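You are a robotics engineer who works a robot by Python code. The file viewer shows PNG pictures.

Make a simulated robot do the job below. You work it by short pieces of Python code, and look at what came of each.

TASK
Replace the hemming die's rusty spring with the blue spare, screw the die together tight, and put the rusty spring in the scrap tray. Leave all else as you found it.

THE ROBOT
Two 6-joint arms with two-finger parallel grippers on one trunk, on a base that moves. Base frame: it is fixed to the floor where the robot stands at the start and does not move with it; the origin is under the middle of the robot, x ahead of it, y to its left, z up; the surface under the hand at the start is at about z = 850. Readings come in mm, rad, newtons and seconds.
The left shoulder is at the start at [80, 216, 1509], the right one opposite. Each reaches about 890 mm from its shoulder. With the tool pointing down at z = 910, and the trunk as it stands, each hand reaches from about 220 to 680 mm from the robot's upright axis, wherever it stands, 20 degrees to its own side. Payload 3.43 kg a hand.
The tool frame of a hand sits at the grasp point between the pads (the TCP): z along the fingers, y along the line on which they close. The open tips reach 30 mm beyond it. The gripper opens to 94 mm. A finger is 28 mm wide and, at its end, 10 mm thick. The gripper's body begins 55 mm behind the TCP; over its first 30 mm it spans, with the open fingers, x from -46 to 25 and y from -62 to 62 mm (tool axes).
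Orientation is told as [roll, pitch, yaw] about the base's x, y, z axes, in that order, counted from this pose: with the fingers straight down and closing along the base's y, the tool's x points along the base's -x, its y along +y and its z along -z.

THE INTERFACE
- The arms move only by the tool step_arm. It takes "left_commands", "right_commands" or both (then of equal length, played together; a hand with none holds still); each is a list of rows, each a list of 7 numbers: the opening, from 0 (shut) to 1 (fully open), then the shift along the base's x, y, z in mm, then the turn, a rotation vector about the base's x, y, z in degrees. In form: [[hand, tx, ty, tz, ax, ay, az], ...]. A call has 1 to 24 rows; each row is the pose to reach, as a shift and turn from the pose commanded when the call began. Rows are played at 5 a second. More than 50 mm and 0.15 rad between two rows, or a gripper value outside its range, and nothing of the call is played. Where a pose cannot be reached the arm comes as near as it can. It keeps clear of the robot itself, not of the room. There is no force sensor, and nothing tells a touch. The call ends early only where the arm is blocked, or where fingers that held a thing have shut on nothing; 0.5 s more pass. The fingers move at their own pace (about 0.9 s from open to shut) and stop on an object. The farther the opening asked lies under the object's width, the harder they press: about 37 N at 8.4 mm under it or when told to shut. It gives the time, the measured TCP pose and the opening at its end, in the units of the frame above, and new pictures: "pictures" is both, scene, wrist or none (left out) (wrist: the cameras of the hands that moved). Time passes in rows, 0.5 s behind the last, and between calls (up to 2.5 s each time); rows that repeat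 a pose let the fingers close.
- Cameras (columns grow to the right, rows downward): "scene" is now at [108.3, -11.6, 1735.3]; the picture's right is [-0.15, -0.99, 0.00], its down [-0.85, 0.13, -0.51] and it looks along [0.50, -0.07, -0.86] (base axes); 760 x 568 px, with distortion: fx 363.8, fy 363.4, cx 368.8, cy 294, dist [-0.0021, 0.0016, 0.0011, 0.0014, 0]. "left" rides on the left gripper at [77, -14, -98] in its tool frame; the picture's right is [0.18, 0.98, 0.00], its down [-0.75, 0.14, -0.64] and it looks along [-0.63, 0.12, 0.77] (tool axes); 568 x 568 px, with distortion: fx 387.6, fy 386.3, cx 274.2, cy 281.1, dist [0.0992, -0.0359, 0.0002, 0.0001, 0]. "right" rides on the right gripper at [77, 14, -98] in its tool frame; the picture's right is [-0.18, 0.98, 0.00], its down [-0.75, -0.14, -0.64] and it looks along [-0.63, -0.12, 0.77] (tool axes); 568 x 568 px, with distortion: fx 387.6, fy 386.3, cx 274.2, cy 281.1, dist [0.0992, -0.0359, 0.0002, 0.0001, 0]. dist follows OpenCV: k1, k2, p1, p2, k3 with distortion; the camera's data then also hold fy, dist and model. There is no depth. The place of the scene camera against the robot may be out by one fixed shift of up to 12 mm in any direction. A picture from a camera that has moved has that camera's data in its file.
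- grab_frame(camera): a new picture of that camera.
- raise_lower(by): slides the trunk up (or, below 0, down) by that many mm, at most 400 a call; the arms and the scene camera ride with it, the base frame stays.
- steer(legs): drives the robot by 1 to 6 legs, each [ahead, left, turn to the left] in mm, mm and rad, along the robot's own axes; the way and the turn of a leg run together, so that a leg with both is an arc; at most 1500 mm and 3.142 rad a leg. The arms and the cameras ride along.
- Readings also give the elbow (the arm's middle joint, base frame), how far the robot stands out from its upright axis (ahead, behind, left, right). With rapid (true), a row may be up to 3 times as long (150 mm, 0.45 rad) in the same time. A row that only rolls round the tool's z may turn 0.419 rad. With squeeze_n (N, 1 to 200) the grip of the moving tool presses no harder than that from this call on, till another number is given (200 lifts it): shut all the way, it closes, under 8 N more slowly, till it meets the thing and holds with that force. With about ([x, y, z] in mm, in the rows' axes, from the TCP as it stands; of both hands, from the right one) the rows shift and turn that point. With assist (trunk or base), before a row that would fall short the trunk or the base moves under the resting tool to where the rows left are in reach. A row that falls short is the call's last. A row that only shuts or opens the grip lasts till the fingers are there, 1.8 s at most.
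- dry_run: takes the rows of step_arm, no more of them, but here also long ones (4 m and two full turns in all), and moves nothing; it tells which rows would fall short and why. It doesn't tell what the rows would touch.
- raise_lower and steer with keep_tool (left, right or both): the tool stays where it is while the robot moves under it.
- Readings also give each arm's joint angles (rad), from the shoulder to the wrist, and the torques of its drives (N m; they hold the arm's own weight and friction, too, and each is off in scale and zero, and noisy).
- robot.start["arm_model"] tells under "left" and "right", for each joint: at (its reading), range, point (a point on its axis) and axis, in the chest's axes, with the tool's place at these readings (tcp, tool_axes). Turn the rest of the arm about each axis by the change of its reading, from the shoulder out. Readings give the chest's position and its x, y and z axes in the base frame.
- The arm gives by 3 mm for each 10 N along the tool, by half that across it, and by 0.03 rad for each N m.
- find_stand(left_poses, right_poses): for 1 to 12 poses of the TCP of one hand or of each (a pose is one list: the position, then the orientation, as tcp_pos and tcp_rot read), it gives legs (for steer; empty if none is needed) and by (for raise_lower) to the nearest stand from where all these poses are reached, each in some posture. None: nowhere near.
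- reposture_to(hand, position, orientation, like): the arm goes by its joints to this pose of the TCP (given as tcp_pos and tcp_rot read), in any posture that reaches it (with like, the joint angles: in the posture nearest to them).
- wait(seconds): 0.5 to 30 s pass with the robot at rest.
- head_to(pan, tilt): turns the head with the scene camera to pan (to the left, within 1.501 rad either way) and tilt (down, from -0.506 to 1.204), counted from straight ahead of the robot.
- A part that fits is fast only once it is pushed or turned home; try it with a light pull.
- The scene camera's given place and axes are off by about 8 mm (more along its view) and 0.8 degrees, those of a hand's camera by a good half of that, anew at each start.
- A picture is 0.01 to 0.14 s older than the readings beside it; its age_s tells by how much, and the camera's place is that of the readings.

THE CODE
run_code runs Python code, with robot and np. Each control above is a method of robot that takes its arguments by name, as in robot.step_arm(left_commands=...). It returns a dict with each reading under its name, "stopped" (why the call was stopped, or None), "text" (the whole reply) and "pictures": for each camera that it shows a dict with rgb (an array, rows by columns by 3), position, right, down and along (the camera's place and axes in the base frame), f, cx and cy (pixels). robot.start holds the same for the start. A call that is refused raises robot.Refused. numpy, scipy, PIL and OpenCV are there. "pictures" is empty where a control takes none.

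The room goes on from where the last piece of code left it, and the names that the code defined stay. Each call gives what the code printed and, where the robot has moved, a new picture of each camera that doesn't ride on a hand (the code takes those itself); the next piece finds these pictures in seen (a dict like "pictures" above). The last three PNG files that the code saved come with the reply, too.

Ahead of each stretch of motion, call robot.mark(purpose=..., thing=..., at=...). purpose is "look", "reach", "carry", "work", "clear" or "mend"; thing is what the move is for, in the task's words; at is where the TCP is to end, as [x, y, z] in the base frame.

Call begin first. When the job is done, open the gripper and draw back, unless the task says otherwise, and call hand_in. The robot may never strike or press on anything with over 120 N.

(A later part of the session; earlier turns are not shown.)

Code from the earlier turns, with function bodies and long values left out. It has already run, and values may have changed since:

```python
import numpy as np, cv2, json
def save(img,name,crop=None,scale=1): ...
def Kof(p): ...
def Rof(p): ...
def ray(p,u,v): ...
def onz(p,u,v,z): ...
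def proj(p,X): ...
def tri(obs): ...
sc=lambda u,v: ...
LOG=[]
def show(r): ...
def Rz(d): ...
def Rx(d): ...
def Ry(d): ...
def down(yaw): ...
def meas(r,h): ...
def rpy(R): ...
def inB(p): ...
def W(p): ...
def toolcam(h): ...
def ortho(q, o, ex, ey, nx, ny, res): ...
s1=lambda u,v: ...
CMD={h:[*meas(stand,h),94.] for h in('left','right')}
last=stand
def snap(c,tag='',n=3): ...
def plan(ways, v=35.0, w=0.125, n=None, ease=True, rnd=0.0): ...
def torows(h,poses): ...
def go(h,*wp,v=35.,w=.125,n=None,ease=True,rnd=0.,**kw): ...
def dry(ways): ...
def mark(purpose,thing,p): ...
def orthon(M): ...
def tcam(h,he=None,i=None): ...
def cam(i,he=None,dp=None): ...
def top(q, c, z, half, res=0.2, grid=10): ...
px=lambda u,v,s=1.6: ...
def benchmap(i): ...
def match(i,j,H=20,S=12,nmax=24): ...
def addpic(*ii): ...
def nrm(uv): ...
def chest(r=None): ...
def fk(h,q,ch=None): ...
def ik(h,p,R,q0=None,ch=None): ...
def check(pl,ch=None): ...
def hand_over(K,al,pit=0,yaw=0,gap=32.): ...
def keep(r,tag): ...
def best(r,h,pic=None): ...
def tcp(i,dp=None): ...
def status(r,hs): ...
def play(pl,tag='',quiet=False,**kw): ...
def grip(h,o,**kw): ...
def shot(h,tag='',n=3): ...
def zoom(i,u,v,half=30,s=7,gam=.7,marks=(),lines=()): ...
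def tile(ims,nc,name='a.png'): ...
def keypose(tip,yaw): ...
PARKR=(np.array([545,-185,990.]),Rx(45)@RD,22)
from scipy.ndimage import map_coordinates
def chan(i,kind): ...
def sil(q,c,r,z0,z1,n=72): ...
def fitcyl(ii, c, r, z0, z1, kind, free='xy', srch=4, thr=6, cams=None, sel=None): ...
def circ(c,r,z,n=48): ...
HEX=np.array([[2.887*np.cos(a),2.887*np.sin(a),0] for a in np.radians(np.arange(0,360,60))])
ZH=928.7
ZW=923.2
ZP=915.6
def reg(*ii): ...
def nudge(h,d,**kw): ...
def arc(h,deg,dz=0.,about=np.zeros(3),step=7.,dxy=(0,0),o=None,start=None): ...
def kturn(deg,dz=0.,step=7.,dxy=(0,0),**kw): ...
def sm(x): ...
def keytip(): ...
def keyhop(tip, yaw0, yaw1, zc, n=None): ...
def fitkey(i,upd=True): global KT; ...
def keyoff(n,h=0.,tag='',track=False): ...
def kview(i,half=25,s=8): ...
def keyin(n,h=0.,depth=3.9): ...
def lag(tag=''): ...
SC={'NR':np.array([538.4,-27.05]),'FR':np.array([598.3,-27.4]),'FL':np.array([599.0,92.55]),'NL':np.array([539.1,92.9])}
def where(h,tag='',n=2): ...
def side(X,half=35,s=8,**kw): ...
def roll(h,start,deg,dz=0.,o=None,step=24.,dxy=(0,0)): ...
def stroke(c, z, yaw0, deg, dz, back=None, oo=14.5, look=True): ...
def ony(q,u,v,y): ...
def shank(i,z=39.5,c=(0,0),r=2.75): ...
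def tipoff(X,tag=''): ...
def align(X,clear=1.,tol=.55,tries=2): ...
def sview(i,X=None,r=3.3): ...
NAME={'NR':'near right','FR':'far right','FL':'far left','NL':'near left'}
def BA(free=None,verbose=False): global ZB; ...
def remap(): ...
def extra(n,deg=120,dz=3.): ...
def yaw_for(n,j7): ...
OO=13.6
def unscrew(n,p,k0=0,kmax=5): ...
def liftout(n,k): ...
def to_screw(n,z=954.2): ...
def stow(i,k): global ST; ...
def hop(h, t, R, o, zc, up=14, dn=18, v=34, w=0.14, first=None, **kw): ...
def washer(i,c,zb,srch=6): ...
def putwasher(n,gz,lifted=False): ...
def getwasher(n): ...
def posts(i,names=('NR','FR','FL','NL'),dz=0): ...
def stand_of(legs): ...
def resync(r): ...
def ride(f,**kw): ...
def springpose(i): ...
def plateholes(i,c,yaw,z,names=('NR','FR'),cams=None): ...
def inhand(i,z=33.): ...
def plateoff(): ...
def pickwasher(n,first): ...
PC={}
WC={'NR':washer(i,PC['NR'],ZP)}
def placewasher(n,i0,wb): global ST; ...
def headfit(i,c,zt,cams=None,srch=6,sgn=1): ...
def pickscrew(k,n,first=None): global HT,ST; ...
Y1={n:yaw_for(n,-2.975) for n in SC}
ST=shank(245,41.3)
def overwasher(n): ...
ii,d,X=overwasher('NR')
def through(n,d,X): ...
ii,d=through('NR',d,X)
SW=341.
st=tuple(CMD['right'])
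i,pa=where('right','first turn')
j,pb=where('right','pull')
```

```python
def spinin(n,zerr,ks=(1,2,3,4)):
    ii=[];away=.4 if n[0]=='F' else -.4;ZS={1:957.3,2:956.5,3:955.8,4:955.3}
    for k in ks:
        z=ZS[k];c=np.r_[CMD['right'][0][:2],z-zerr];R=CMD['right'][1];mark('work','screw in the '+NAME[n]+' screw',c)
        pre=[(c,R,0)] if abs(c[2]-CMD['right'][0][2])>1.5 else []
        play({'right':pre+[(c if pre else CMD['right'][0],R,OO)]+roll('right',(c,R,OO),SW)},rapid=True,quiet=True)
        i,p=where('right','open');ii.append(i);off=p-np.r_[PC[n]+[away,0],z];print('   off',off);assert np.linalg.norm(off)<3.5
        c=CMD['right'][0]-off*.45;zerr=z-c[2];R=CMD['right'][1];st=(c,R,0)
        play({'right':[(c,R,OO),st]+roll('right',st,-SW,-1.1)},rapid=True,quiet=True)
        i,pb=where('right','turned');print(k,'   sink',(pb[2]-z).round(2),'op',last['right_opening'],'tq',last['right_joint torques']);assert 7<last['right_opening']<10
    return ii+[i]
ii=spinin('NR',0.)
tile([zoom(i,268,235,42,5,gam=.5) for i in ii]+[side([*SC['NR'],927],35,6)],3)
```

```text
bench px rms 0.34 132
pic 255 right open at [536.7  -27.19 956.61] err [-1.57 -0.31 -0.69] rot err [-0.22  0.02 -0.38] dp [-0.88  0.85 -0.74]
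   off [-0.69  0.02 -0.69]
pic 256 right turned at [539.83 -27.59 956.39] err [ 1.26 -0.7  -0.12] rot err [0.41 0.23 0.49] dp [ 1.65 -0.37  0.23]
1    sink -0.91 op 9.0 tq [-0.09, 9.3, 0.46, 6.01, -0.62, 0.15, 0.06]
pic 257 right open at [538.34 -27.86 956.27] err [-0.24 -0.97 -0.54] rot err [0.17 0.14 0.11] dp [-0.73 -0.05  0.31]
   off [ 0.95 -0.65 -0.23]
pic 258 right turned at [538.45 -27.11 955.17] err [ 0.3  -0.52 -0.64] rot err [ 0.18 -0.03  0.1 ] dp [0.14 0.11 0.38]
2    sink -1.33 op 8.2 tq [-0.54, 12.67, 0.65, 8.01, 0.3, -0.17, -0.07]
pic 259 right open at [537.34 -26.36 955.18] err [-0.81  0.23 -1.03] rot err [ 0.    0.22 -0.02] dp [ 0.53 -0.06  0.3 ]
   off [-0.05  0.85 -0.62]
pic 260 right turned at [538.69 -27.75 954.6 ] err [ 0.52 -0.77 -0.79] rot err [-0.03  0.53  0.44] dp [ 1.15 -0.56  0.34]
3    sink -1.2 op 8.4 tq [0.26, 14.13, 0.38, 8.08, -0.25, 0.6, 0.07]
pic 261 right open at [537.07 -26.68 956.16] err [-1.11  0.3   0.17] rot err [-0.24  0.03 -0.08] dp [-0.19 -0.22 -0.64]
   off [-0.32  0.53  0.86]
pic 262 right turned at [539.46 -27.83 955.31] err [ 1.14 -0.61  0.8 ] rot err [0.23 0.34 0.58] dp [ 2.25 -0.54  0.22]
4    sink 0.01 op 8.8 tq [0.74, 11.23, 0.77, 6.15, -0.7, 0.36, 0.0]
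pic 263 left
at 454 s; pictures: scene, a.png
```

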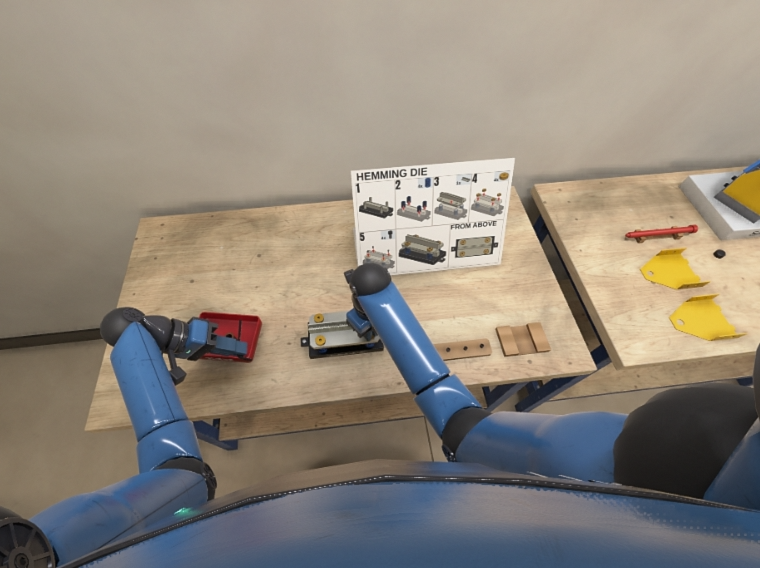

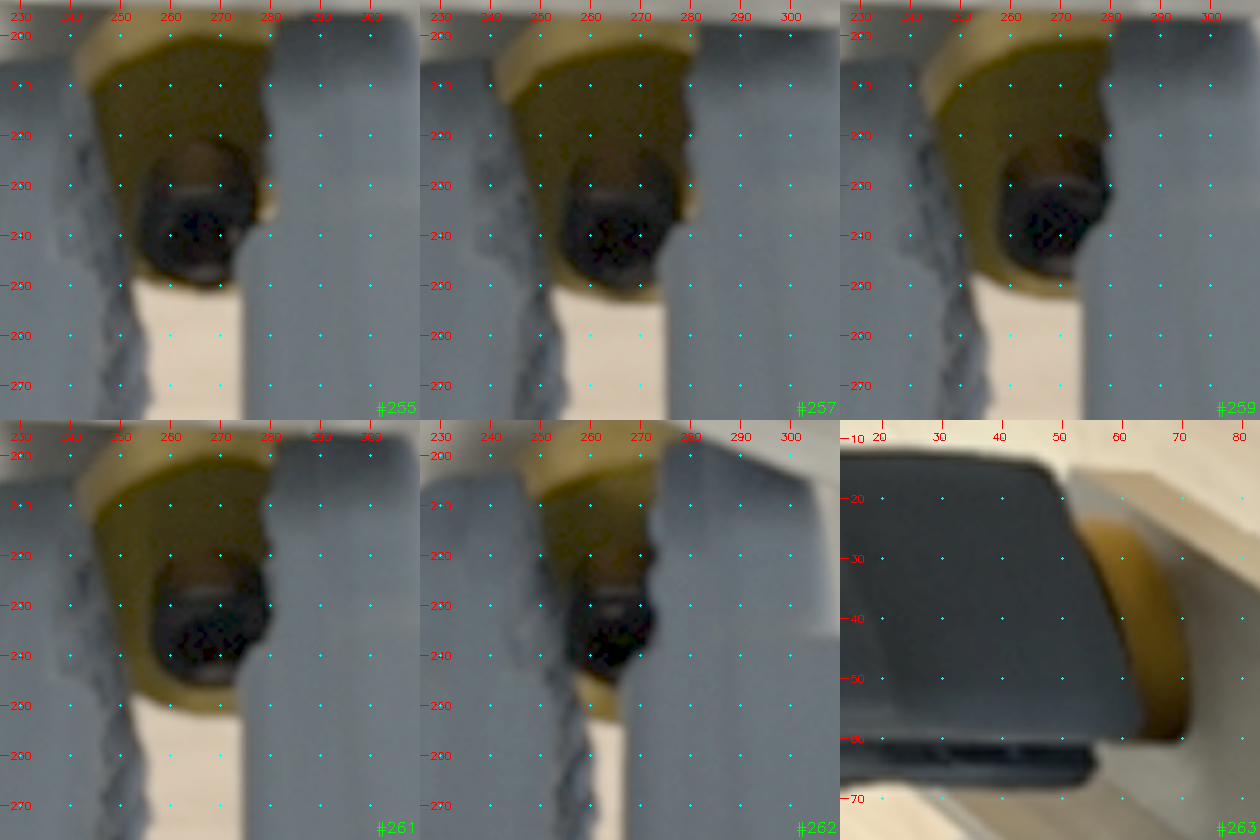

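```python
ims=pickscrew(2,'FR',first=OO)
def heights(names,j=None):
    if j is None: j=shot('left','heights',4);reg(j)
    out=[]
    for n in names:
        f=fitcyl(j,PC[n],4.8,ZW+.3,ZH+.3,'dark','xh',4);e=fitcyl.edges;g=fitcyl(j,PC[n],12.2,ZP,ZW-.2,'y','xh',4)
        print(n,'head up',round(f['h']+.3,2),'dx',round(f['x']-PC[n][0],2),'washer up',g['h'],'dx',round(g['x']-PC[n][0],2));out.append(zoom(j,*proj(cam(j),[*PC[n],924])[0],30,6,lines=e))
    return out
print('reference, loosened by .5,.33,.33,.33');heights(['NR','FR','FL','NL'],54)
tile(ims+heights(['NR']),4)
```

```text
check right 19 rows, min margin (0.03, 5) end q [ 0.15 -0.04  0.    1.62  0.   -1.58 -2.48]
pic 264 right over screw at [ 496.75 -227.04  905.43] err [ 0.01 -1.95 -0.57] rot err [ 0.13 -0.08  0.2 ] dp [-0.43  0.05  0.5 ]
head [ 0.7  -0.27] 61 0.26
pic 265 right at screw at [ 497.13 -225.    892.74] err [-0.22 -1.42 -0.43] rot err [ 0.12 -0.14  0.12] dp [0.35 0.24 0.13]
d [ 0.31 -0.36 -0.14]
pic 266 right screw gripped at [ 497.49 -225.03  892.3 ] err [-0.05 -1.23 -0.79] rot err [ 0.12 -0.11  0.13] dp [0.53 0.29 0.14]
op 8.6
pic 267 right screw up
shank {'x': -0.23, 'y': -0.13, 'r': 2.75, 'b': 41.3, 't': 28.0, 'h': 0.0, 'n': 22, 'med': 0.0}
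head in tool [ 0.2   0.33 23.79]
reference, loosened by .5,.33,.33,.33
NR head up 0.22 dx 0.29 washer up -0.34 dx 0.43
FR head up 0.03 dx 0.18 washer up -0.33 dx -0.33
FL head up 0.24 dx 0.36 washer up 0.27 dx -0.25
NL head up 0.23 dx 0.36 washer up -0.1 dx 0.31
pic 268 left heights
NR head up -0.1 dx 0.09 washer up -0.44 dx 0.54
at 462 s; pictures: scene, a.png
```

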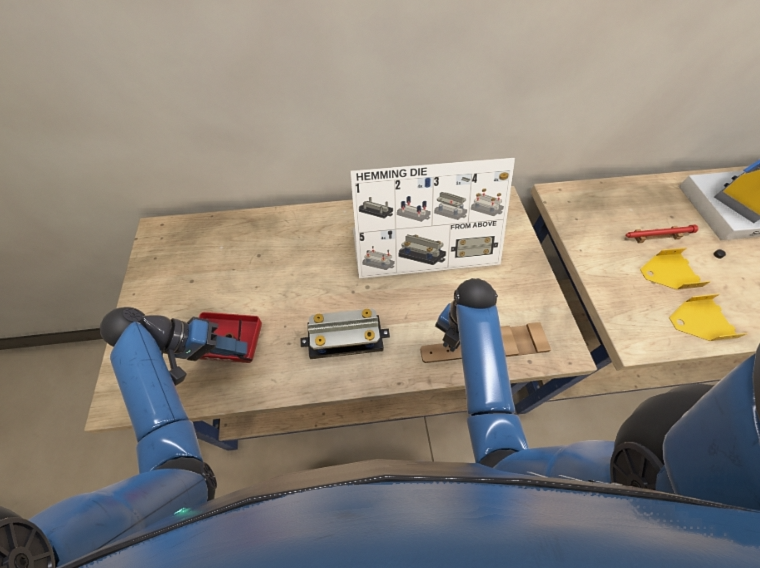

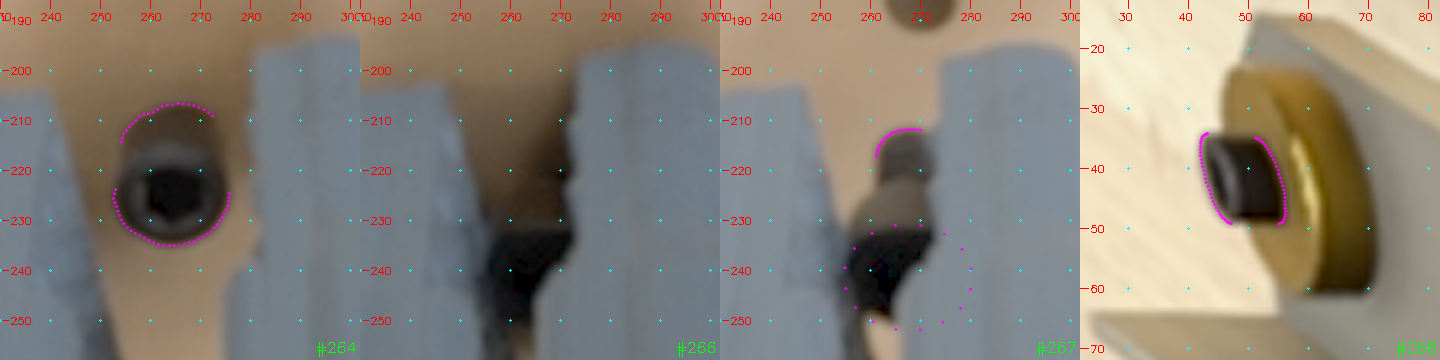

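```python
def through(n,d,X):
    p0,R,_=CMD['right'];c=p0+np.r_[-.6*d[:2],-d[2]];sh=np.r_[PC[n]-WC[n],0]
    play({'right':[(c+[0,0,.4],R,0),(c+[0,0,-2],R,0),(c+sh+[0,0,-4.5],R,0)]},quiet=True)
    X2=np.r_[PC[n],ZP];i,d=tipoff(X2);ii=[i]
    if d[2]>5.6: return ii,d
    for _ in range(2):
        if np.hypot(*d[:2])<.65: break
        nudge('right',np.r_[-.85*d[:2],2-d[2]],n=1,quiet=True);i,d=tipoff(X2);ii.append(i)
    p0,R,_=CMD['right'];c=p0+np.r_[-.6*d[:2],-d[2]]
    play({'right':[(c+[0,0,z],R,0) for z in(1.4,-1.4)]},quiet=True);i,d=tipoff(X2);ii.append(i)
    return ii,d
def startscrew(n):
    ii,d,X=overwasher(n);zerr=tcp(ii[-1])[0][2]-CMD['right'][0][2]
    jj,d=through(n,d,X);ims=[sview(i,X,3.07) for i in ii+jj]+[side([*SC[n],927],30,6)];tile(ims,4)
    assert d[2]<1.9 and np.hypot(*d[:2])<.9
    z0=tcp(jj[-1])[0][2];st=tuple(CMD['right']);mark('work','screw in the '+NAME[n]+' screw',st[0])
    play({'right':roll('right',st,-SW,-.2,step=19)},rapid=True,quiet=True);i,pa=where('right','first turn')
    nudge('right',[0,0,pa[2]-CMD['right'][0][2]-zerr+2.8],n=2);j,pb=where('right','pull')
    print('sank',z0-pa[2],'pull moved',pb[2]-pa[2]);tile(ims+[sview(j)],4)
    return pb[2]-pa[2]<.7,zerr
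ok,zerr=startscrew('FR');print(ok,zerr)
```

```text
check right 12 rows, min margin (0.02, 5) end q [-0.32  0.3   0.    1.38  0.   -1.68 -2.98]
pic 269 right  at [598.2  -28.94 966.58] err [ 0.54 -0.37 -0.92] rot err [0.02 0.26 0.02] dp [-0.19  0.41 -0.3 ]
   tip-target [ 0.36 -0.35  2.09]
pic 270 right  at [596.82 -28.73 965.78] err [-0.52 -0.48 -0.63] rot err [-0.02  0.25  0.03] dp [ 0.45 -0.01 -0.28]
   tip-target [-1.02 -0.18  1.28]
pic 271 right  at [597.25 -28.74 965.65] err [-1.   -0.66 -0.48] rot err [0.   0.24 0.03] dp [-0.56  0.1  -0.09]
   tip-target [-0.58 -0.18  1.15]
pic 272 right  at [598.12 -28.79 965.62] err [-0.65 -0.85 -0.35] rot err [0.   0.22 0.03] dp [ 0.25  0.14 -0.11]
   tip-target [ 0.3  -0.22  1.12]
pic 273 right  at [599.61 -26.64 961.47] err [0.83 0.14 1.12] rot err [-0.04  0.23  0.02] dp [ 0.41  0.25 -0.27]
   tip-target [1.6  0.88 4.58]
pic 274 right  at [598.4  -27.65 958.51] err [ 0.97 -0.11  0.74] rot err [0.03 0.11 0.  ] dp [ 0.63  0.22 -0.31]
   tip-target [ 0.47 -0.07  1.61]
pic 275 right  at [598.29 -27.65 958.44] err [ 1.15 -0.16  3.68] rot err [-0.03 -0.12 -0.01] dp [ 0.65  0.84 -0.21]
   tip-target [ 0.52 -0.12  1.54]
pic 276 left 
pic 277 right first turn at [598.52 -27.73 957.3 ] err [ 1.38 -0.24  2.74] rot err [ 0.25 -0.13  0.79] dp [ 0.75 -0.14 -0.68]
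r p [597.78 -26.6  958.27] rpy [   0.05    0.03 -150.59] dp [ 0.63  0.89 -2.18] dr [-0.03 -0.05  0.23] op 8.5 chest z 1509.3 
   q [-0.321, 0.3, 0.0, 1.356, -0.002, -1.653, 2.972] tq [-0.57, 14.7, 0.42, 8.38, -0.24, -0.91, 0.05]
pic 278 right pull at [598.27 -27.46 957.22] err [ 1.12  0.03 -3.24] rot err [-0.05 -0.07  0.11] dp [ 0.58 -0.29 -0.22]
sank 1.140542673679306 pull moved -0.08422871489506178
True -0.35481576651102387
at 473 s; pictures: scene, a.png
```

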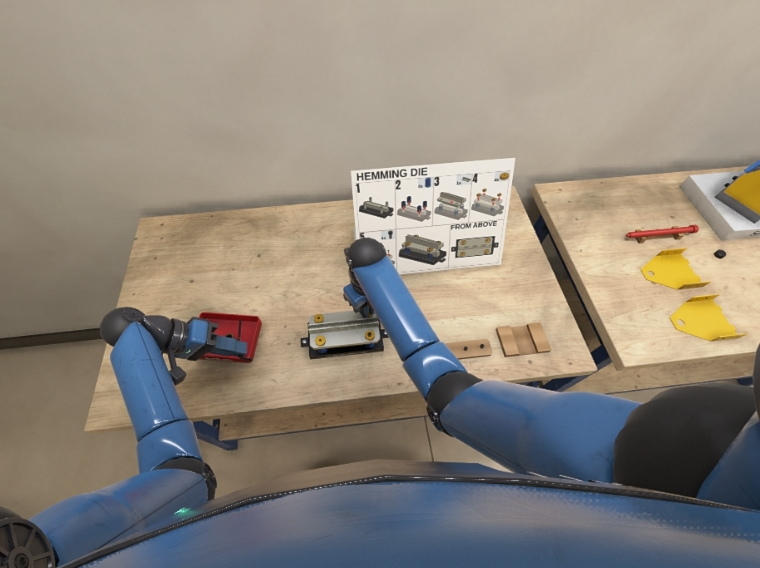

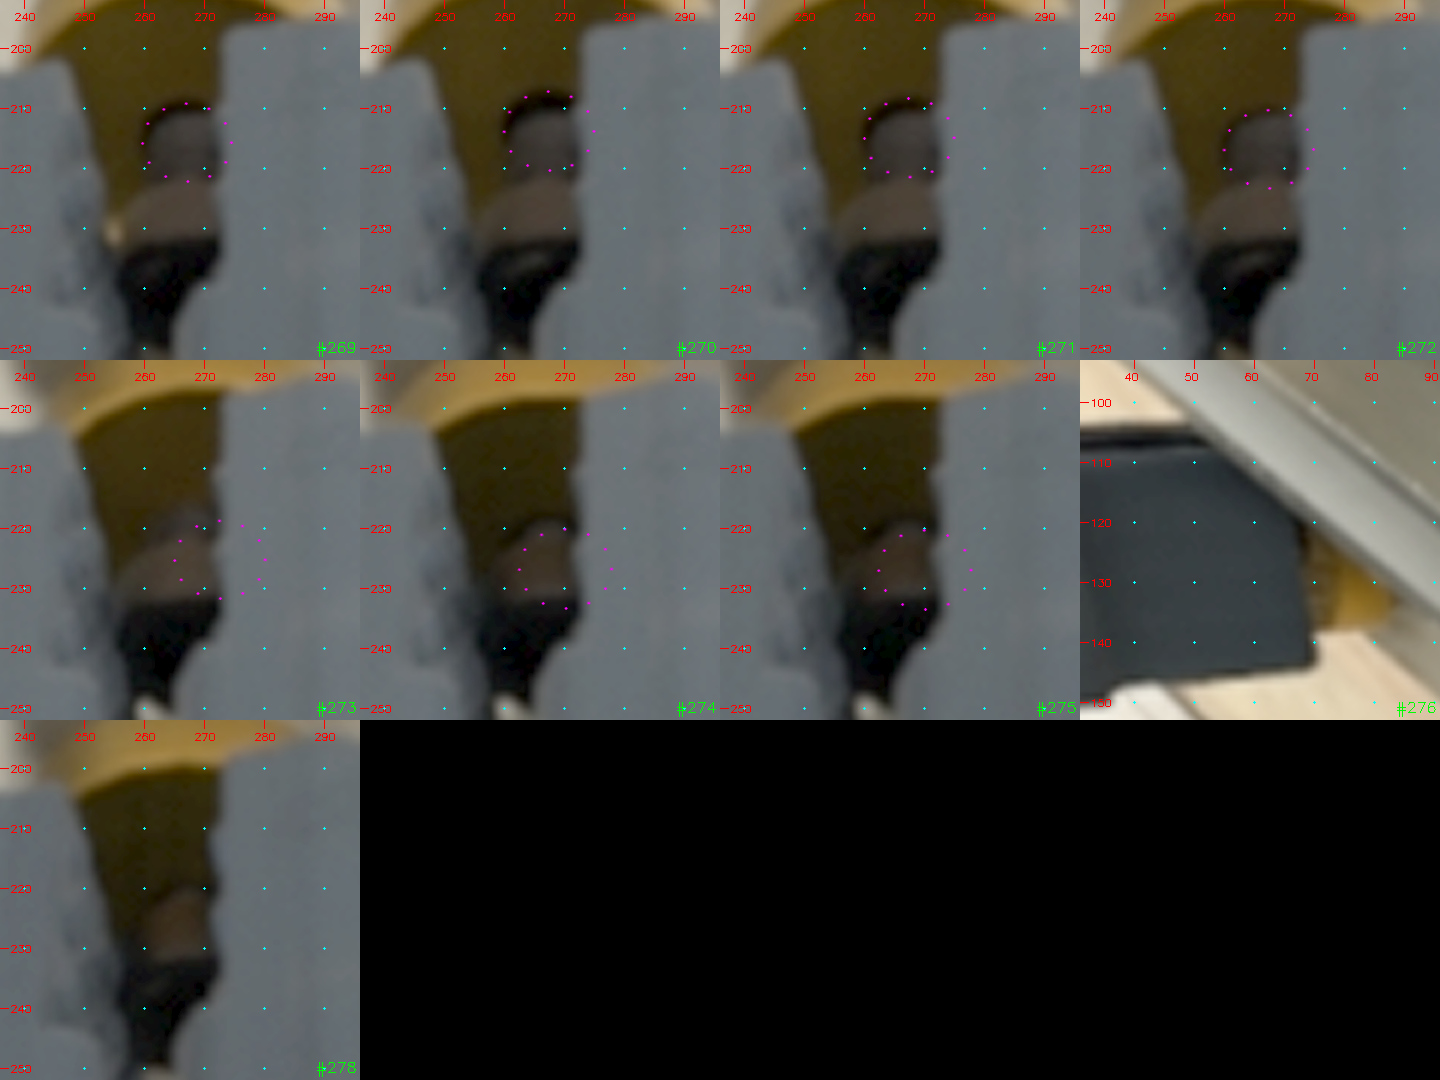

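```python
ii=spinin('FR',-.2)
ims=pickscrew(3,'FL',first=OO)
tile(ims+heights(['NR','FR']),5,'b.png')
_align=align
def overwasher(n):
    X=np.r_[WC[n],ZW];R=down(Y1[n]);t=X+[0,0,3]-R@ST-[.3,-.2,-.3];a=CMD['right'][0]
    m=lambda s,z:np.r_[(a+(t-a)*s)[:2],z];s1=min(.8,max(.2,(-100-a[1])/(t[1]-a[1])))
    pl=plan({'right':[(m(s1,989),down(135+(Y1[n]-135)*s1*.9),0),(m(.96,989),down(Y1[n]-3),0),(t+[0,0,12],R,0)]},v=34,w=.14,rnd=.4)
    pl['right']+=[(t+[0,0,5],R,0),(t+[0,0,1.2],R,0),(t,R,0)];assert check(pl);play(pl,quiet=True)
    ii,d=align(X,clear=1.2,tol=.7,tries=2);return ii,d,X
assert np.hypot(*ST[:2])<1.5
ok,zerr=startscrew('FL');print(ok,zerr)
```

```text
pic 279 right open at [597.08 -27.51 957.06] err [-0.07 -0.02 -0.44] rot err [-0.03  0.24 -0.08] dp [ 0.01  0.03 -0.73]
   off [-0.92 -0.05 -0.24]
pic 280 right turned at [597.81 -27.77 956.35] err [ 0.25 -0.31 -0.16] rot err [-0.2   0.11  0.57] dp [-0.07  0.02 -0.42]
1    sink -0.95 op 8.4 tq [-0.72, 15.75, 0.13, 7.29, -0.13, 0.13, -0.01]
pic 281 right open at [597.75 -27.27 956.5 ] err [ 0.19  0.2  -0.31] rot err [0.12 0.21 0.14] dp [0.38 0.58 0.04]
   off [-0.25  0.2  -0.  ]
pic 282 right turned at [597.99 -27.77 955.99] err [ 0.32 -0.22  0.28] rot err [ 0.06 -0.05  0.6 ] dp [ 0.36 -0.35 -0.01]
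2    sink -0.51 op 8.9 tq [-0.25, 14.06, 0.17, 6.27, 0.01, 0.22, 0.03]
pic 283 right open at [598.02 -27.62 955.34] err [ 0.35 -0.06 -0.76] rot err [-0.13  0.12 -0.9 ] dp [0.54 0.74 0.8 ]
   off [ 0.02 -0.15 -0.46]
pic 284 right turned at [598.05 -27.7  954.87] err [ 0.38 -0.21 -0.34] rot err [-0.06  0.14  0.16] dp [0.28 0.37 0.13]
3    sink -0.93 op 8.6 tq [-0.26, 13.65, 0.02, 7.45, -0.09, 0.44, 0.06]
pic 285 right open at [598.19 -28.29 955.55] err [ 0.53 -0.8  -0.26] rot err [ 0.01  0.23 -0.65] dp [ 0.04 -0.49 -1.2 ]
   off [ 0.19 -0.82  0.25]
pic 286 right turned at [598.44 -27.59 954.53] err [ 0.86 -0.47 -0.07] rot err [0.13 0.02 1.  ] dp [ 0.83 -0.09 -0.23]
4    sink -0.77 op 8.1 tq [0.82, 13.39, 0.68, 6.36, -0.21, -0.16, 0.01]
check right 20 rows, min margin (0.03, 5) end q [ 0.28 -0.02  0.    1.6   0.   -1.58 -2.61]
pic 287 right over screw at [ 494.77 -268.26  905.21] err [-1.76  0.92 -0.79] rot err [0.1  0.05 0.2 ] dp [-0.64 -0.23  0.56]
head [-0.24 -0.83] 70 0.28
pic 288 right at screw at [ 496.55 -271.17  894.15] err [-1.34 -0.42  0.76] rot err [ 0.11 -0.03  0.09] dp [ 0.53 -0.43  0.08]
d [-0.26  1.16 -1.55]
pic 289 right screw gripped at [ 496.59 -269.64  892.79] err [-1.14  0.42  0.33] rot err [ 0.04 -0.03  0.08] dp [-0.43  0.23  0.09]
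op 8.5
pic 290 right screw up
shank {'x': -0.44, 'y': -0.18, 'r': 2.75, 'b': 41.79, 't': 28.0, 'h': 0.0, 'n': 22, 'med': 0.01}
head in tool [ 0.05  0.5  24.29]
pic 291 left heights
NR head up 0.03 dx 0.08 washer up 0.0 dx 0.55
FR head up 0.08 dx 0.1 washer up -0.2 dx 0.4
check right 16 rows, min margin (0.03, 5) end q [-0.54  0.48  0.    1.11  0.   -1.59 -2.98]
pic 292 right  at [600.08  94.05 969.38] err [1.41 0.68 1.08] rot err [ 0.14  0.08 -0.07] dp [ 0.63 -0.01  1.22]
   tip-target [1.05 0.98 4.39]
pic 293 right  at [598.78  93.08 966.01] err [1.05 0.58 0.9 ] rot err [ 0.06  0.1  -0.11] dp [ 0.53 -0.01  0.15]
   tip-target [-0.27 -0.05  1.01]
pic 294 right  at [598.32  92.09 960.94] err [0.83 0.06 1.35] rot err [ 0.17 -0.02 -0.1 ] dp [0.8  0.17 0.58]
   tip-target [-0.24 -0.47  3.55]
pic 295 right  at [598.4   92.01 959.16] err [ 0.77 -0.31  4.51] rot err [ 0.23 -0.09 -0.11] dp [-0.27  0.79  0.01]
   tip-target [-0.11 -0.51  1.76]
pic 296 left 
pic 297 right first turn at [598.59  92.22 957.85] err [ 0.96 -0.1   3.4 ] rot err [0.03 0.02 0.36] dp [0.71 0.4  0.6 ]
r p [598.17  93.3  958.04] rpy [  -0.07    0.03 -137.99] dp [ 0.54  0.98 -1.71] dr [0.07 0.02 0.19] op 8.5 chest z 1509.4 
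   q [-0.539, 0.473, 0.0, 1.091, 0.002, -1.562, 2.971] tq [0.84, 18.25, 0.68, 7.43, -0.57, 0.11, 0.05]
pic 298 right pull at [598.53  92.26 957.87] err [ 0.9  -0.06 -1.88] rot err [0.07 0.01 0.18] dp [ 0.47 -0.32  0.31]
sank 1.3099255834869155 pull moved 0.020443597913754274
True 0.8980828108000196
at 526 s; pictures: scene, b.png, a.png
```

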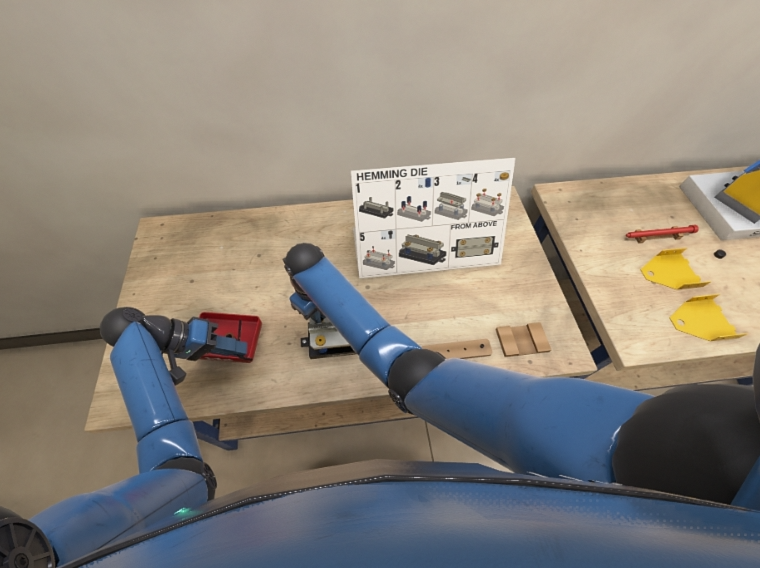

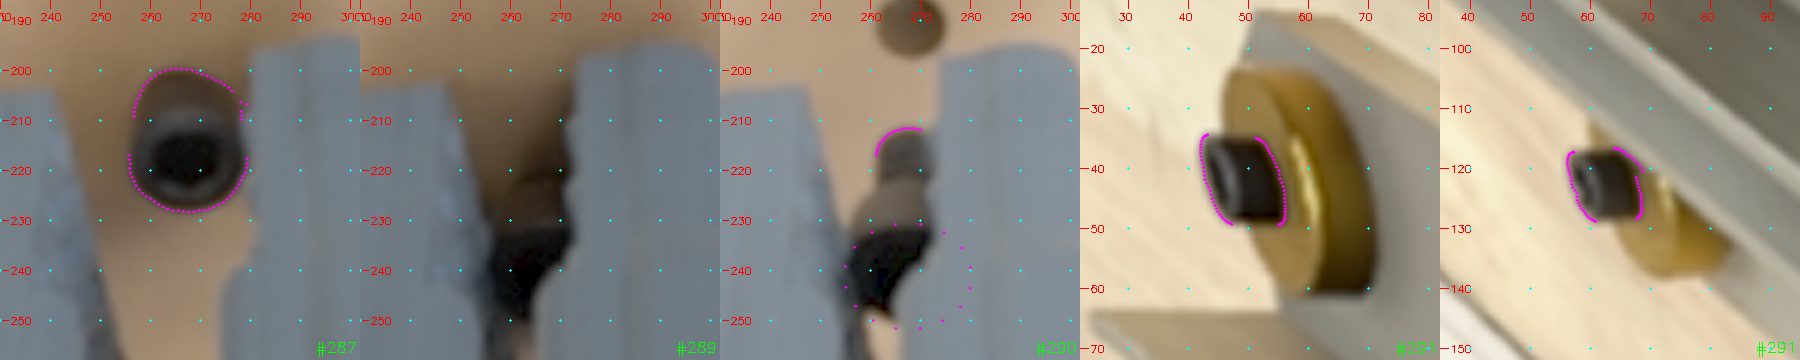

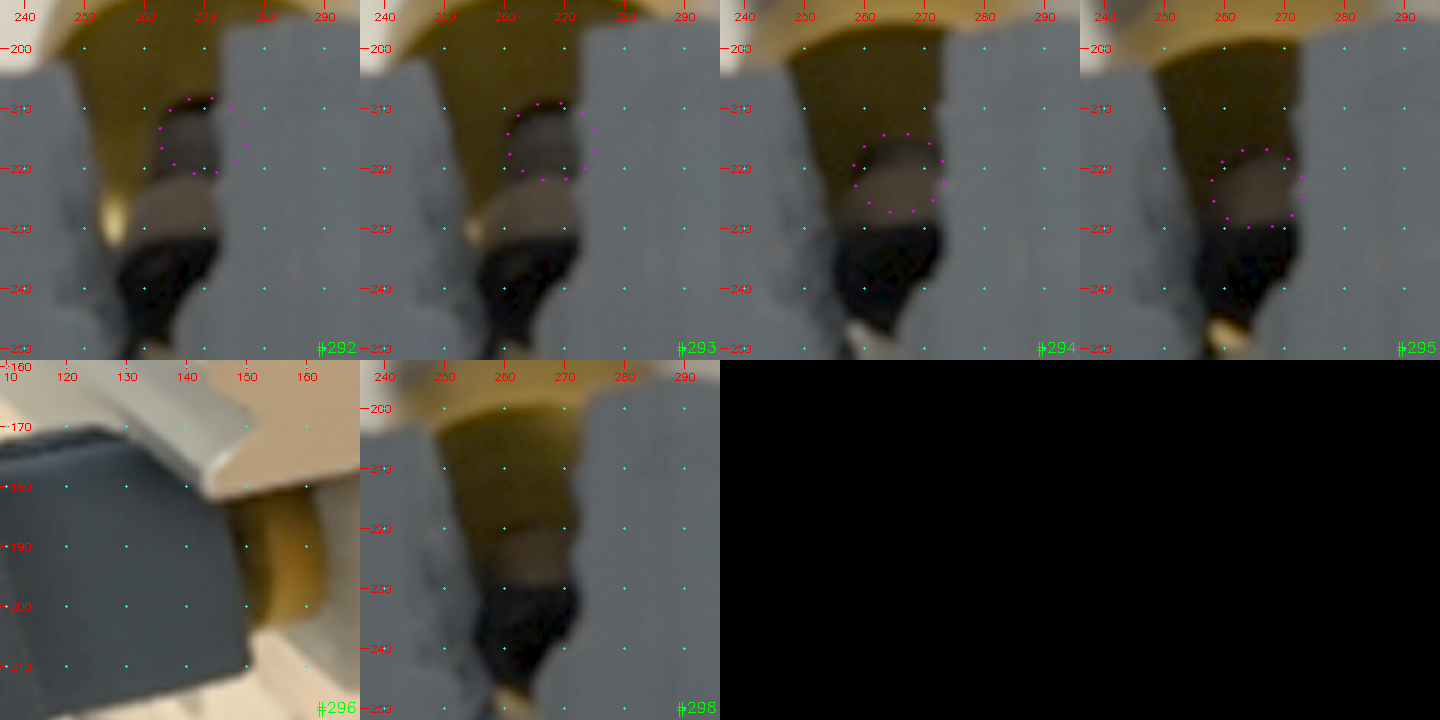

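```python
ii=spinin('FL',.6)
ims=pickscrew(4,'NL',first=OO)
tile(ims+heights(['FL']),4,'b.png')
assert np.hypot(*ST[:2])<1.5
ok,zerr=startscrew('NL');print(ok,zerr)
```

```text
pic 299 right open at [598.36  91.7  955.83] err [ 0.73 -0.62 -0.87] rot err [-0.1   0.22  0.09] dp [0.6  0.35 0.43]
   off [-0.14 -0.98 -1.47]
pic 300 right turned at [598.33  91.75 955.46] err [ 0.64 -1.01 -0.8 ] rot err [-0.14  0.17  0.52] dp [0.42 0.48 0.36]
1    sink -1.84 op 8.5 tq [-1.66, 19.18, 0.61, 8.09, 0.39, 0.47, -0.02]
pic 301 right open at [597.74  92.74 956.  ] err [ 0.05 -0.01 -0.56] rot err [-0.09 -0.15  0.29] dp [ 0.17 -0.2   1.22]
   off [-0.75  0.06 -0.5 ]
pic 302 right turned at [598.46  92.07 955.33] err [ 0.43 -0.66 -0.36] rot err [ 0.01 -0.13  0.59] dp [0.02 0.38 0.24]
2    sink -1.17 op 8.7 tq [-0.59, 18.84, 0.54, 7.36, 0.09, 0.08, -0.02]
pic 303 right open at [598.18  92.59 956.6 ] err [ 0.15 -0.14  0.51] rot err [-0.03  0.14 -0.1 ] dp [ 0.26 -0.19  0.48]
   off [-0.31 -0.09  0.8 ]
pic 304 right turned at [598.78  91.69 955.11] err [ 0.61 -1.08  0.49] rot err [0.22 0.05 0.98] dp [ 0.43 -0.52  0.6 ]
3    sink -0.69 op 8.4 tq [-0.28, 16.57, 0.78, 6.4, 0.07, 0.12, 0.06]
bench px rms 0.46 82
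pic 305 right open at [598.67  93.88 954.94] err [ 0.5   1.11 -0.29] rot err [-0.15  0.14 -0.39] dp [0.82 0.74 0.32]
   off [ 0.18  1.2  -0.36]
pic 306 right turned at [597.91  90.99 954.11] err [-0.18 -1.25 -0.18] rot err [0.01 0.08 0.87] dp [ 0.59 -0.25  0.47]
4    sink -1.19 op 8.6 tq [-0.43, 15.61, 0.35, 5.86, 0.06, 0.17, 0.02]
check right 20 rows, min margin (0.03, 5) end q [ 0.4   0.01  0.    1.56 -0.   -1.58 -2.73]
pic 307 right over screw at [ 496.89 -315.8   906.44] err [ 0.51 -2.45  0.44] rot err [-0.02  0.11 -0.08] dp [ 0.7  -0.04  0.05]
head [ 1.46 -0.43] 58 0.19
pic 308 right at screw at [ 497.55 -312.87  892.27] err [ 0.31 -1.34  0.11] rot err [-0.04  0.19 -0.12] dp [ 0.12 -0.41 -0.04]
d [ 0.29 -0.91  0.33]
pic 309 right screw gripped at [ 497.11 -312.66  891.92] err [-0.3  -0.59 -0.43] rot err [-0.01  0.15 -0.11] dp [ 0.25  0.01 -0.23]
op 8.6
pic 310 right screw up
shank {'x': 0.96, 'y': -0.16, 'r': 2.75, 'b': 40.92, 't': 28.0, 'h': 0.0, 'n': 22, 'med': 0.0}
head in tool [ 1.34  0.23 23.42]
pic 311 left heights
FL head up 0.15 dx 0.2 washer up -0.22 dx -0.19
check right 17 rows, min margin (0.03, 5) end q [-0.61  0.31  0.    1.36  0.   -1.67 -2.98]
pic 312 right  at [537.28  92.32 968.12] err [-0.01 -0.03  0.7 ] rot err [0.   0.07 0.02] dp [0.2  0.97 0.08]
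   tip-target [-0.37  0.17  3.99]
pic 313 right  at [537.49  92.02 960.02] err [ 0.25 -0.42  1.09] rot err [0.05 0.05 0.05] dp [ 0.38  0.14 -0.06]
   tip-target [ 0.13 -0.29  3.5 ]
pic 314 right  at [537.3   92.06 958.3 ] err [ 0.14 -0.56  4.28] rot err [ 0.05 -0.09  0.02] dp [0.27 0.43 0.4 ]
   tip-target [ 0.05 -0.25  1.78]
pic 315 left 
pic 316 right first turn at [536.58  91.78 957.79] err [-0.58 -0.84  3.96] rot err [-0.17 -0.35  0.28] dp [-0.39 -0.16  0.41]
r p [537.45  92.05 957.49] rpy [   0.22   -0.   -134.05] dp [ 0.29 -0.57 -2.4 ] dr [-0.15 -0.15  0.16] op 8.6 chest z 1509.1 
   q [-0.611, 0.307, 0.0, 1.344, -0.005, -1.649, 2.974] tq [0.15, 15.18, 0.61, 8.09, -0.07, -0.63, -0.04]
pic 317 right pull at [537.84  91.87 957.16] err [ 0.69 -0.75 -2.73] rot err [-0.2  -0.16  0.12] dp [ 0.63  0.47 -0.33]
sank 0.513078498301752 pull moved -0.6277781722176314
True 0.6958402789961156
at 578 s; pictures: scene, b.png, a.png
```

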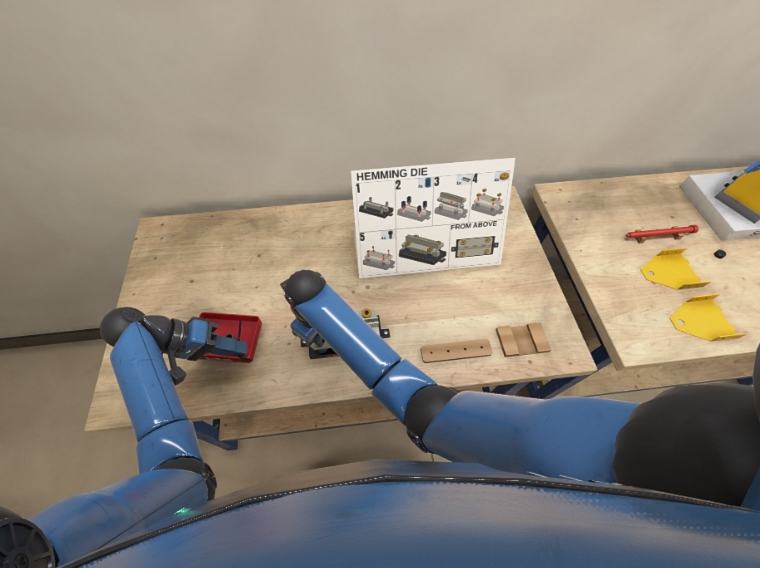

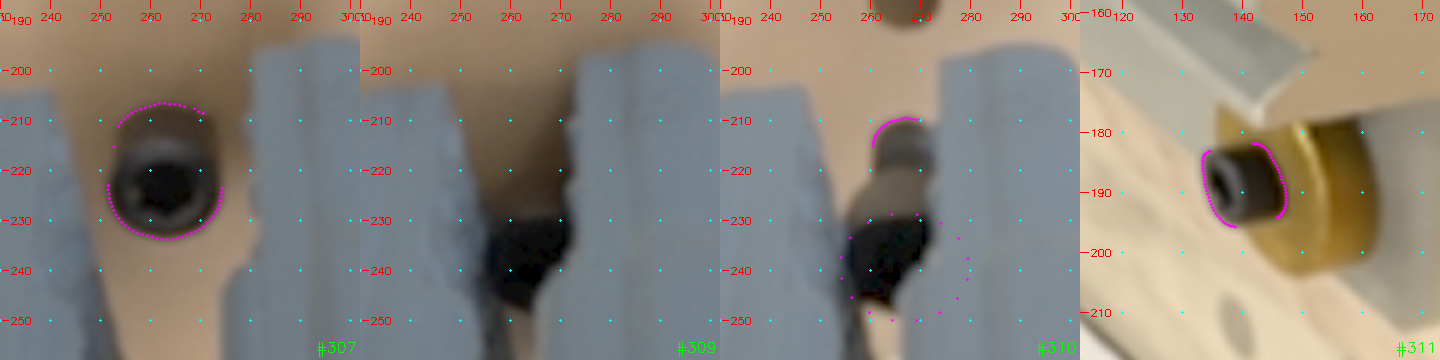

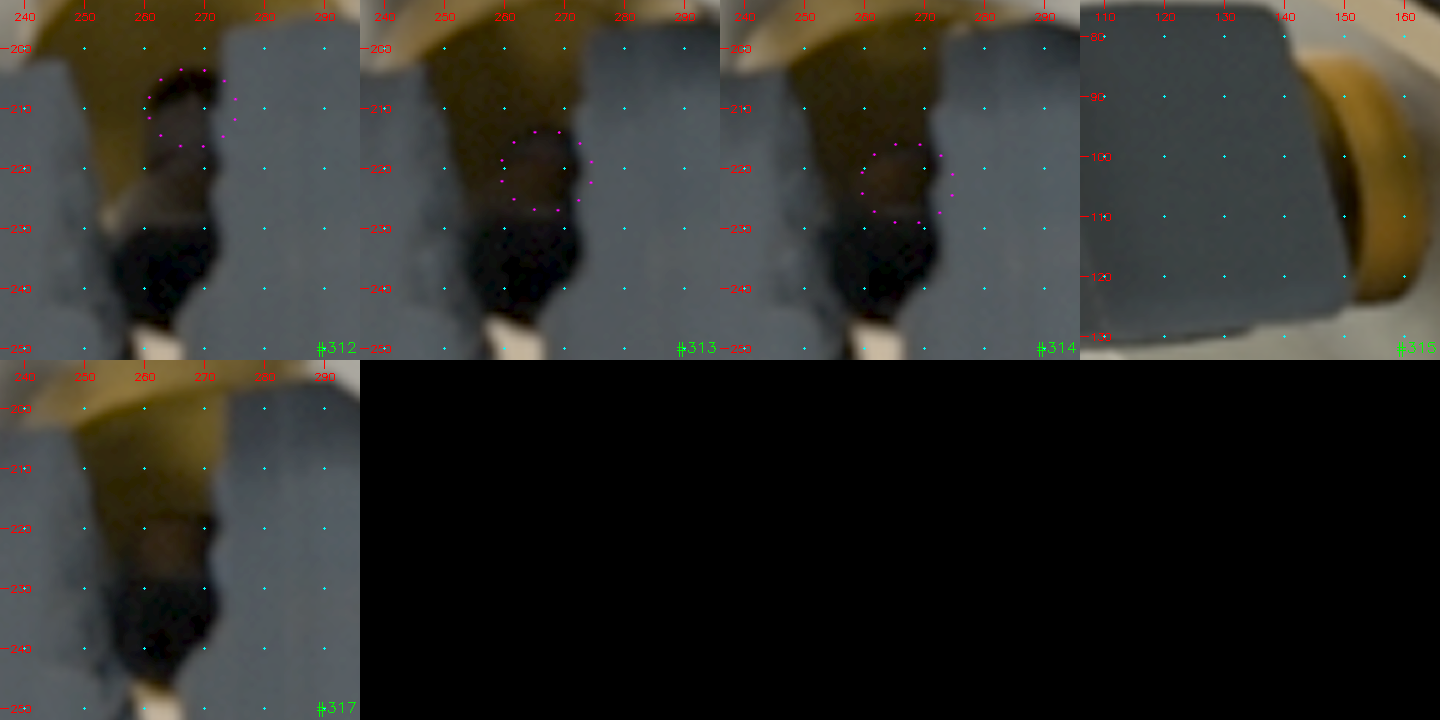

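```python
CMD['right'][0]=CMD['right'][0]+0
ii=spinin('NL',.3)
p0,R,_=CMD['right'];y0=rpy(R)[2]
mark('clear','near left screw',PARKR[0])
play({'right':[(p0,R,OO),(p0+[0,0,8],R,OO),(p0+[0,0,24],R,OO),(p0+[0,0,34],R,OO)]},quiet=True);IH=shot('right','sockets',6);reg(IH)
KT=np.array([20.16,-.52,48.4]);tl=keypose([*PC['NL'],ZH+17],95)
mark('reach','near left screw with the hex key',keypose([*PC['NL'],ZH-3],95)[0])
pl=plan({'right':[([542,10,997],Rx(5)@down(y0+55),16),([545,-120,997],Rx(30)@down(-28),20),PARKR,PARKR],
         'left':[(None,None,0),([520,240,1003],Rx(-30)@down(25),0),([530,170,1010],Rx(-10)@down(70),0),tl]},v=32,w=.26,rnd=.7)
assert check(pl);play(pl,rapid=True)
il=shot('left','over NL',6);reg(il);ir=shot('right','park',4);reg(ir);RP=ir
def socket(i,n,h=.25):
    f=fitcyl(i,PC[n],4.8,ZW+h,ZH+h,'dark','xy',4,sel=lambda e,far:far);c=np.array([f['x'],f['y']])
    if np.hypot(*(c-PC[n]))>1.5:c=PC[n]
    im=top(cam(i),c,ZH+h,6,.03,0).astype(float);g=im.mean(2);m=g[90:310,90:310];lo,hi=np.percentile(m,1),np.percentile(m,90)
    im=np.clip((im-lo)/(hi-lo)*220,0,255).astype('u1')
    th=np.radians(np.arange(0,360,3));rr=np.arange(2.55,3.15,.05)
    v=map_coordinates(np.log(g+8),[200-np.outer(rr,np.cos(th))/.03,200-np.outer(rr,np.sin(th))/.03],order=1).mean(0)
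    z=(-(v-v.mean())*np.exp(6j*th)).mean();a=np.degrees(np.angle(z))/6;print(i,n,'corner angle',a.round(1),'amp',abs(z).round(3),'c',c-PC[n])
    for k in range(6):
        b=np.radians(a+60*k);cv2.line(im,(int(200-130*np.sin(b)),int(200-130*np.cos(b))),(int(200-150*np.sin(b)),int(200-150*np.cos(b))),(255,0,0),1)
    cv2.putText(im,'%d %s %.0f'%(i,n,a),(5,15),0,.5,(255,0,0),1)
    return im
tile([socket(4,'FL',0),socket(11,'NR',0),socket(IH,'NL'),socket(IH,'FL'),socket(il,'NL'),socket(il,'FL')],3);save(LOG[il]['rgb'],'b.png',None,1.5)
```

```text
pic 318 right open at [537.82  92.57 956.37] err [ 0.66 -0.05 -0.63] rot err [ 0.12 -0.07  0.32] dp [ 0.94 -0.54  0.16]
   off [ 0.12 -0.35 -0.93]
pic 319 right turned at [537.9   92.26 955.84] err [ 0.79 -0.52 -0.47] rot err [0.05 0.07 0.03] dp [-0.15 -0.14 -0.  ]
1    sink -1.46 op 8.4 tq [0.14, 13.84, 0.87, 7.21, -0.49, -0.27, -0.01]
pic 320 right open at [537.63  92.86 956.26] err [ 0.52  0.08 -0.36] rot err [-0.08  0.22 -0.07] dp [ 1.21 -0.13 -0.39]
   off [-0.07 -0.07 -0.24]
pic 321 right turned at [537.56  91.77 955.26] err [ 0.42 -1.04 -0.37] rot err [-0.16 -0.1   0.26] dp [0.11 0.15 0.18]
2    sink -1.24 op 8.7 tq [-1.64, 12.83, 1.29, 6.16, 0.35, -0.17, 0.02]
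pic 322 right open at [536.78  91.99 956.43] err [-0.36 -0.82  0.4 ] rot err [-0.    0.17 -0.12] dp [ 0.56 -0.   -0.31]
   off [-0.92 -0.94  0.63]
bench px rms 0.43 56
pic 323 right turned at [535.92  90.82 955.7 ] err [-1.64 -2.4   1.05] rot err [-0.23 -0.15 -0.06] dp [-1.37 -1.16  0.18]
3    sink -0.1 op 8.0 tq [-1.97, 14.18, 0.58, 6.49, 0.89, 0.59, 0.02]
pic 324 right open at [538.15  93.25 955.27] err [0.6  0.02 0.02] rot err [-0.11  0.21 -0.03] dp [ 0.38 -0.66 -0.06]
   off [ 0.45  0.33 -0.03]
bench px rms 0.32 44
pic 325 right turned at [536.98  91.85 954.89] err [-0.37 -1.23  0.73] rot err [ 0.26 -0.32 -0.05] dp [-0.81  0.25  0.37]
4    sink -0.41 op 8.5 tq [-0.63, 11.56, 0.14, 5.05, 0.35, -0.42, 0.03]
pic 326 right sockets
check right 14 rows, min margin (0.15, 4) end q [ 0.39  0.15  0.    1.47  0.76 -1.86 -0.23]
check left 14 rows, min margin (0.09, 4) end q [-0.36  0.15  0.    1.67  0.   -1.82  2.  ]
r p [ 545.88 -185.81  989.11] rpy [45.23 -0.32 -0.11] dp [ 0.88 -0.81 -0.89] dr [ 0.23 -0.32 -0.11] op 22.5 chest z 1508.9 
   q [0.393, 0.152, 0.0, 1.466, 0.764, -1.859, -0.234] tq [-0.68, 11.19, 0.51, 6.98, 0.78, -0.12, 0.02]
l p [535.96 112.93 994.16] rpy [-0.11 -0.15 95.01] dp [ 0.14 -0.03  0.06] dr [ 0.16 -0.1   0.01] op 3.8 chest z 1508.9 
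   q [-0.365, 0.147, 0.0, 1.677, -0.005, -1.822, 1.998] tq [-0.65, 9.7, -0.73, 8.87, 0.13, 0.05, -0.11]
pic 327 left over NL
no bench match 327
pic 328 right park
4 FL corner angle -24.4 amp 0.027 c [0.15 0.12]
11 NR corner angle -8.7 amp 0.009 c [-0.02  0.15]
326 NL corner angle 5.2 amp 0.015 c [ 0.57 -0.09]
326 FL corner angle 15.7 amp 0.004 c [ 0.49 -0.11]
327 NL corner angle -25.3 amp 0.033 c [0.42 0.39]
327 FL corner angle -21.9 amp 0.006 c [0.5  0.19]
at 618 s; pictures: scene, a.png, b.png
```

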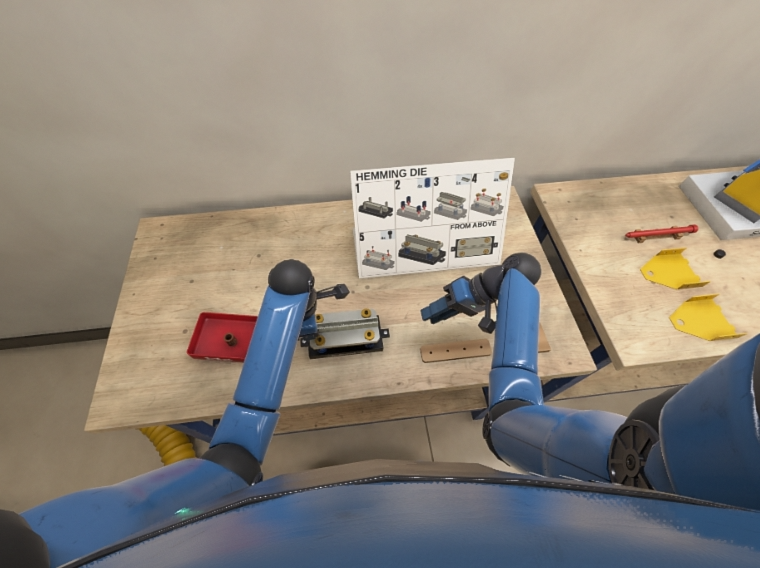

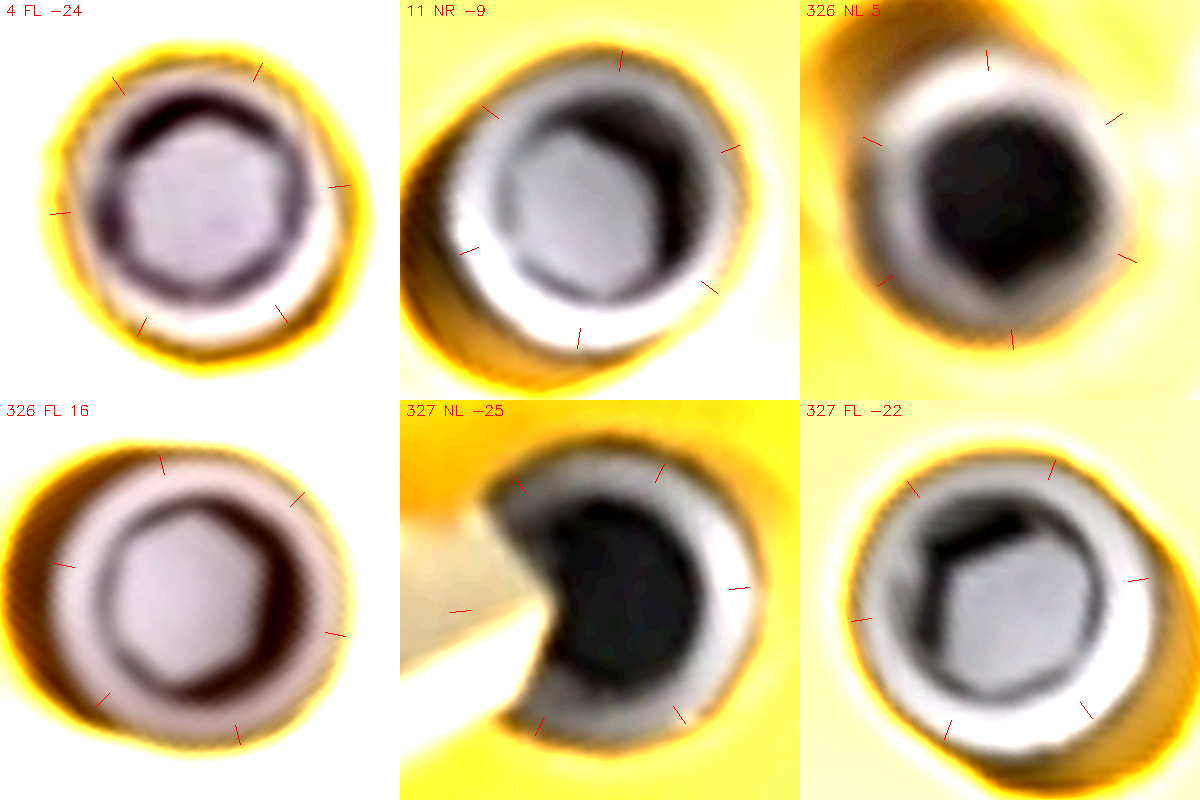

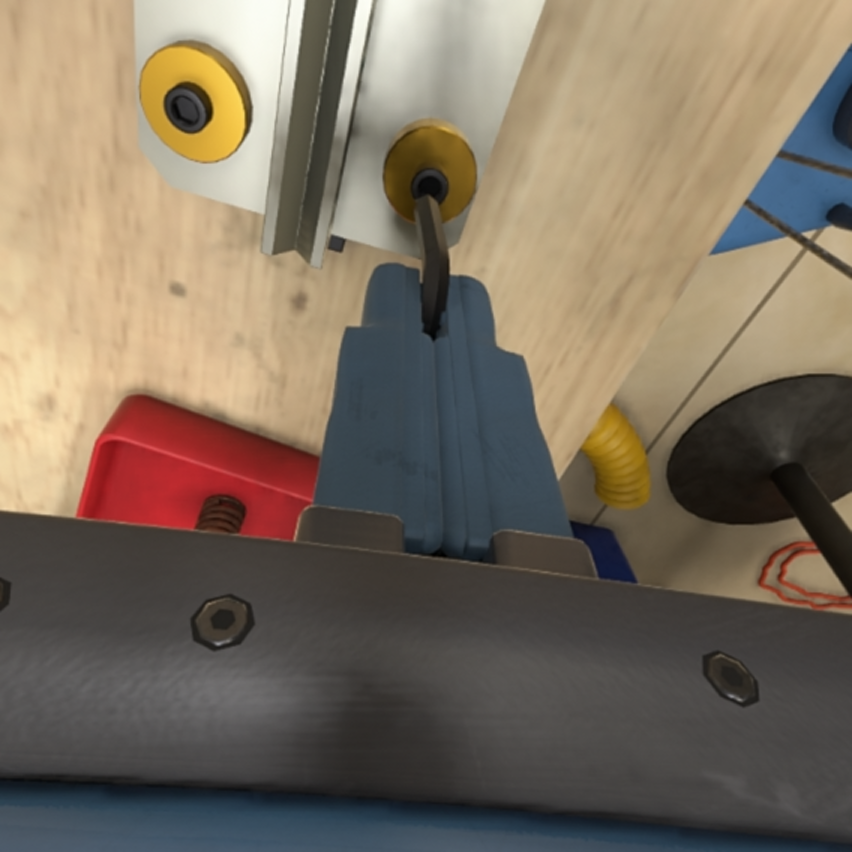

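```python
def floorview(i,n,h=.25,pc=60):
    im=top(cam(i),PC[n]+[.3,.1],ZH+h-3,6,.03,0).astype(float).mean(2);m=im[130:270,130:270];lo,hi=np.percentile(m,1),np.percentile(m,pc)
    im=np.clip((im-lo)/(hi-lo)*170,0,255).astype('u1');im=np.dstack([im]*3);cv2.putText(im,'%d %s'%(i,n),(5,15),0,.5,(255,0,0),1);return im
il=shot('left','over NL',16)
tile([floorview(326,'NL'),floorview(il,'NL'),floorview(326,'FL'),floorview(il,'FL')],4)
tile([zoom(j,285,175,60,5,marks=proj(tcam('left'),KT+HEX[[0,1,5]])) for j in(54,169,241,il)],4,'b.png')
print(onz(cam(327),783/1.5,455/1.5,20))
save(LOG[328]['rgb'],'c.png',(284,0,568,284),3.5)
```

```text
pic 329 left over NL
[-574.43  756.62   20.  ]
at 618 s; pictures: a.png, c.png
```

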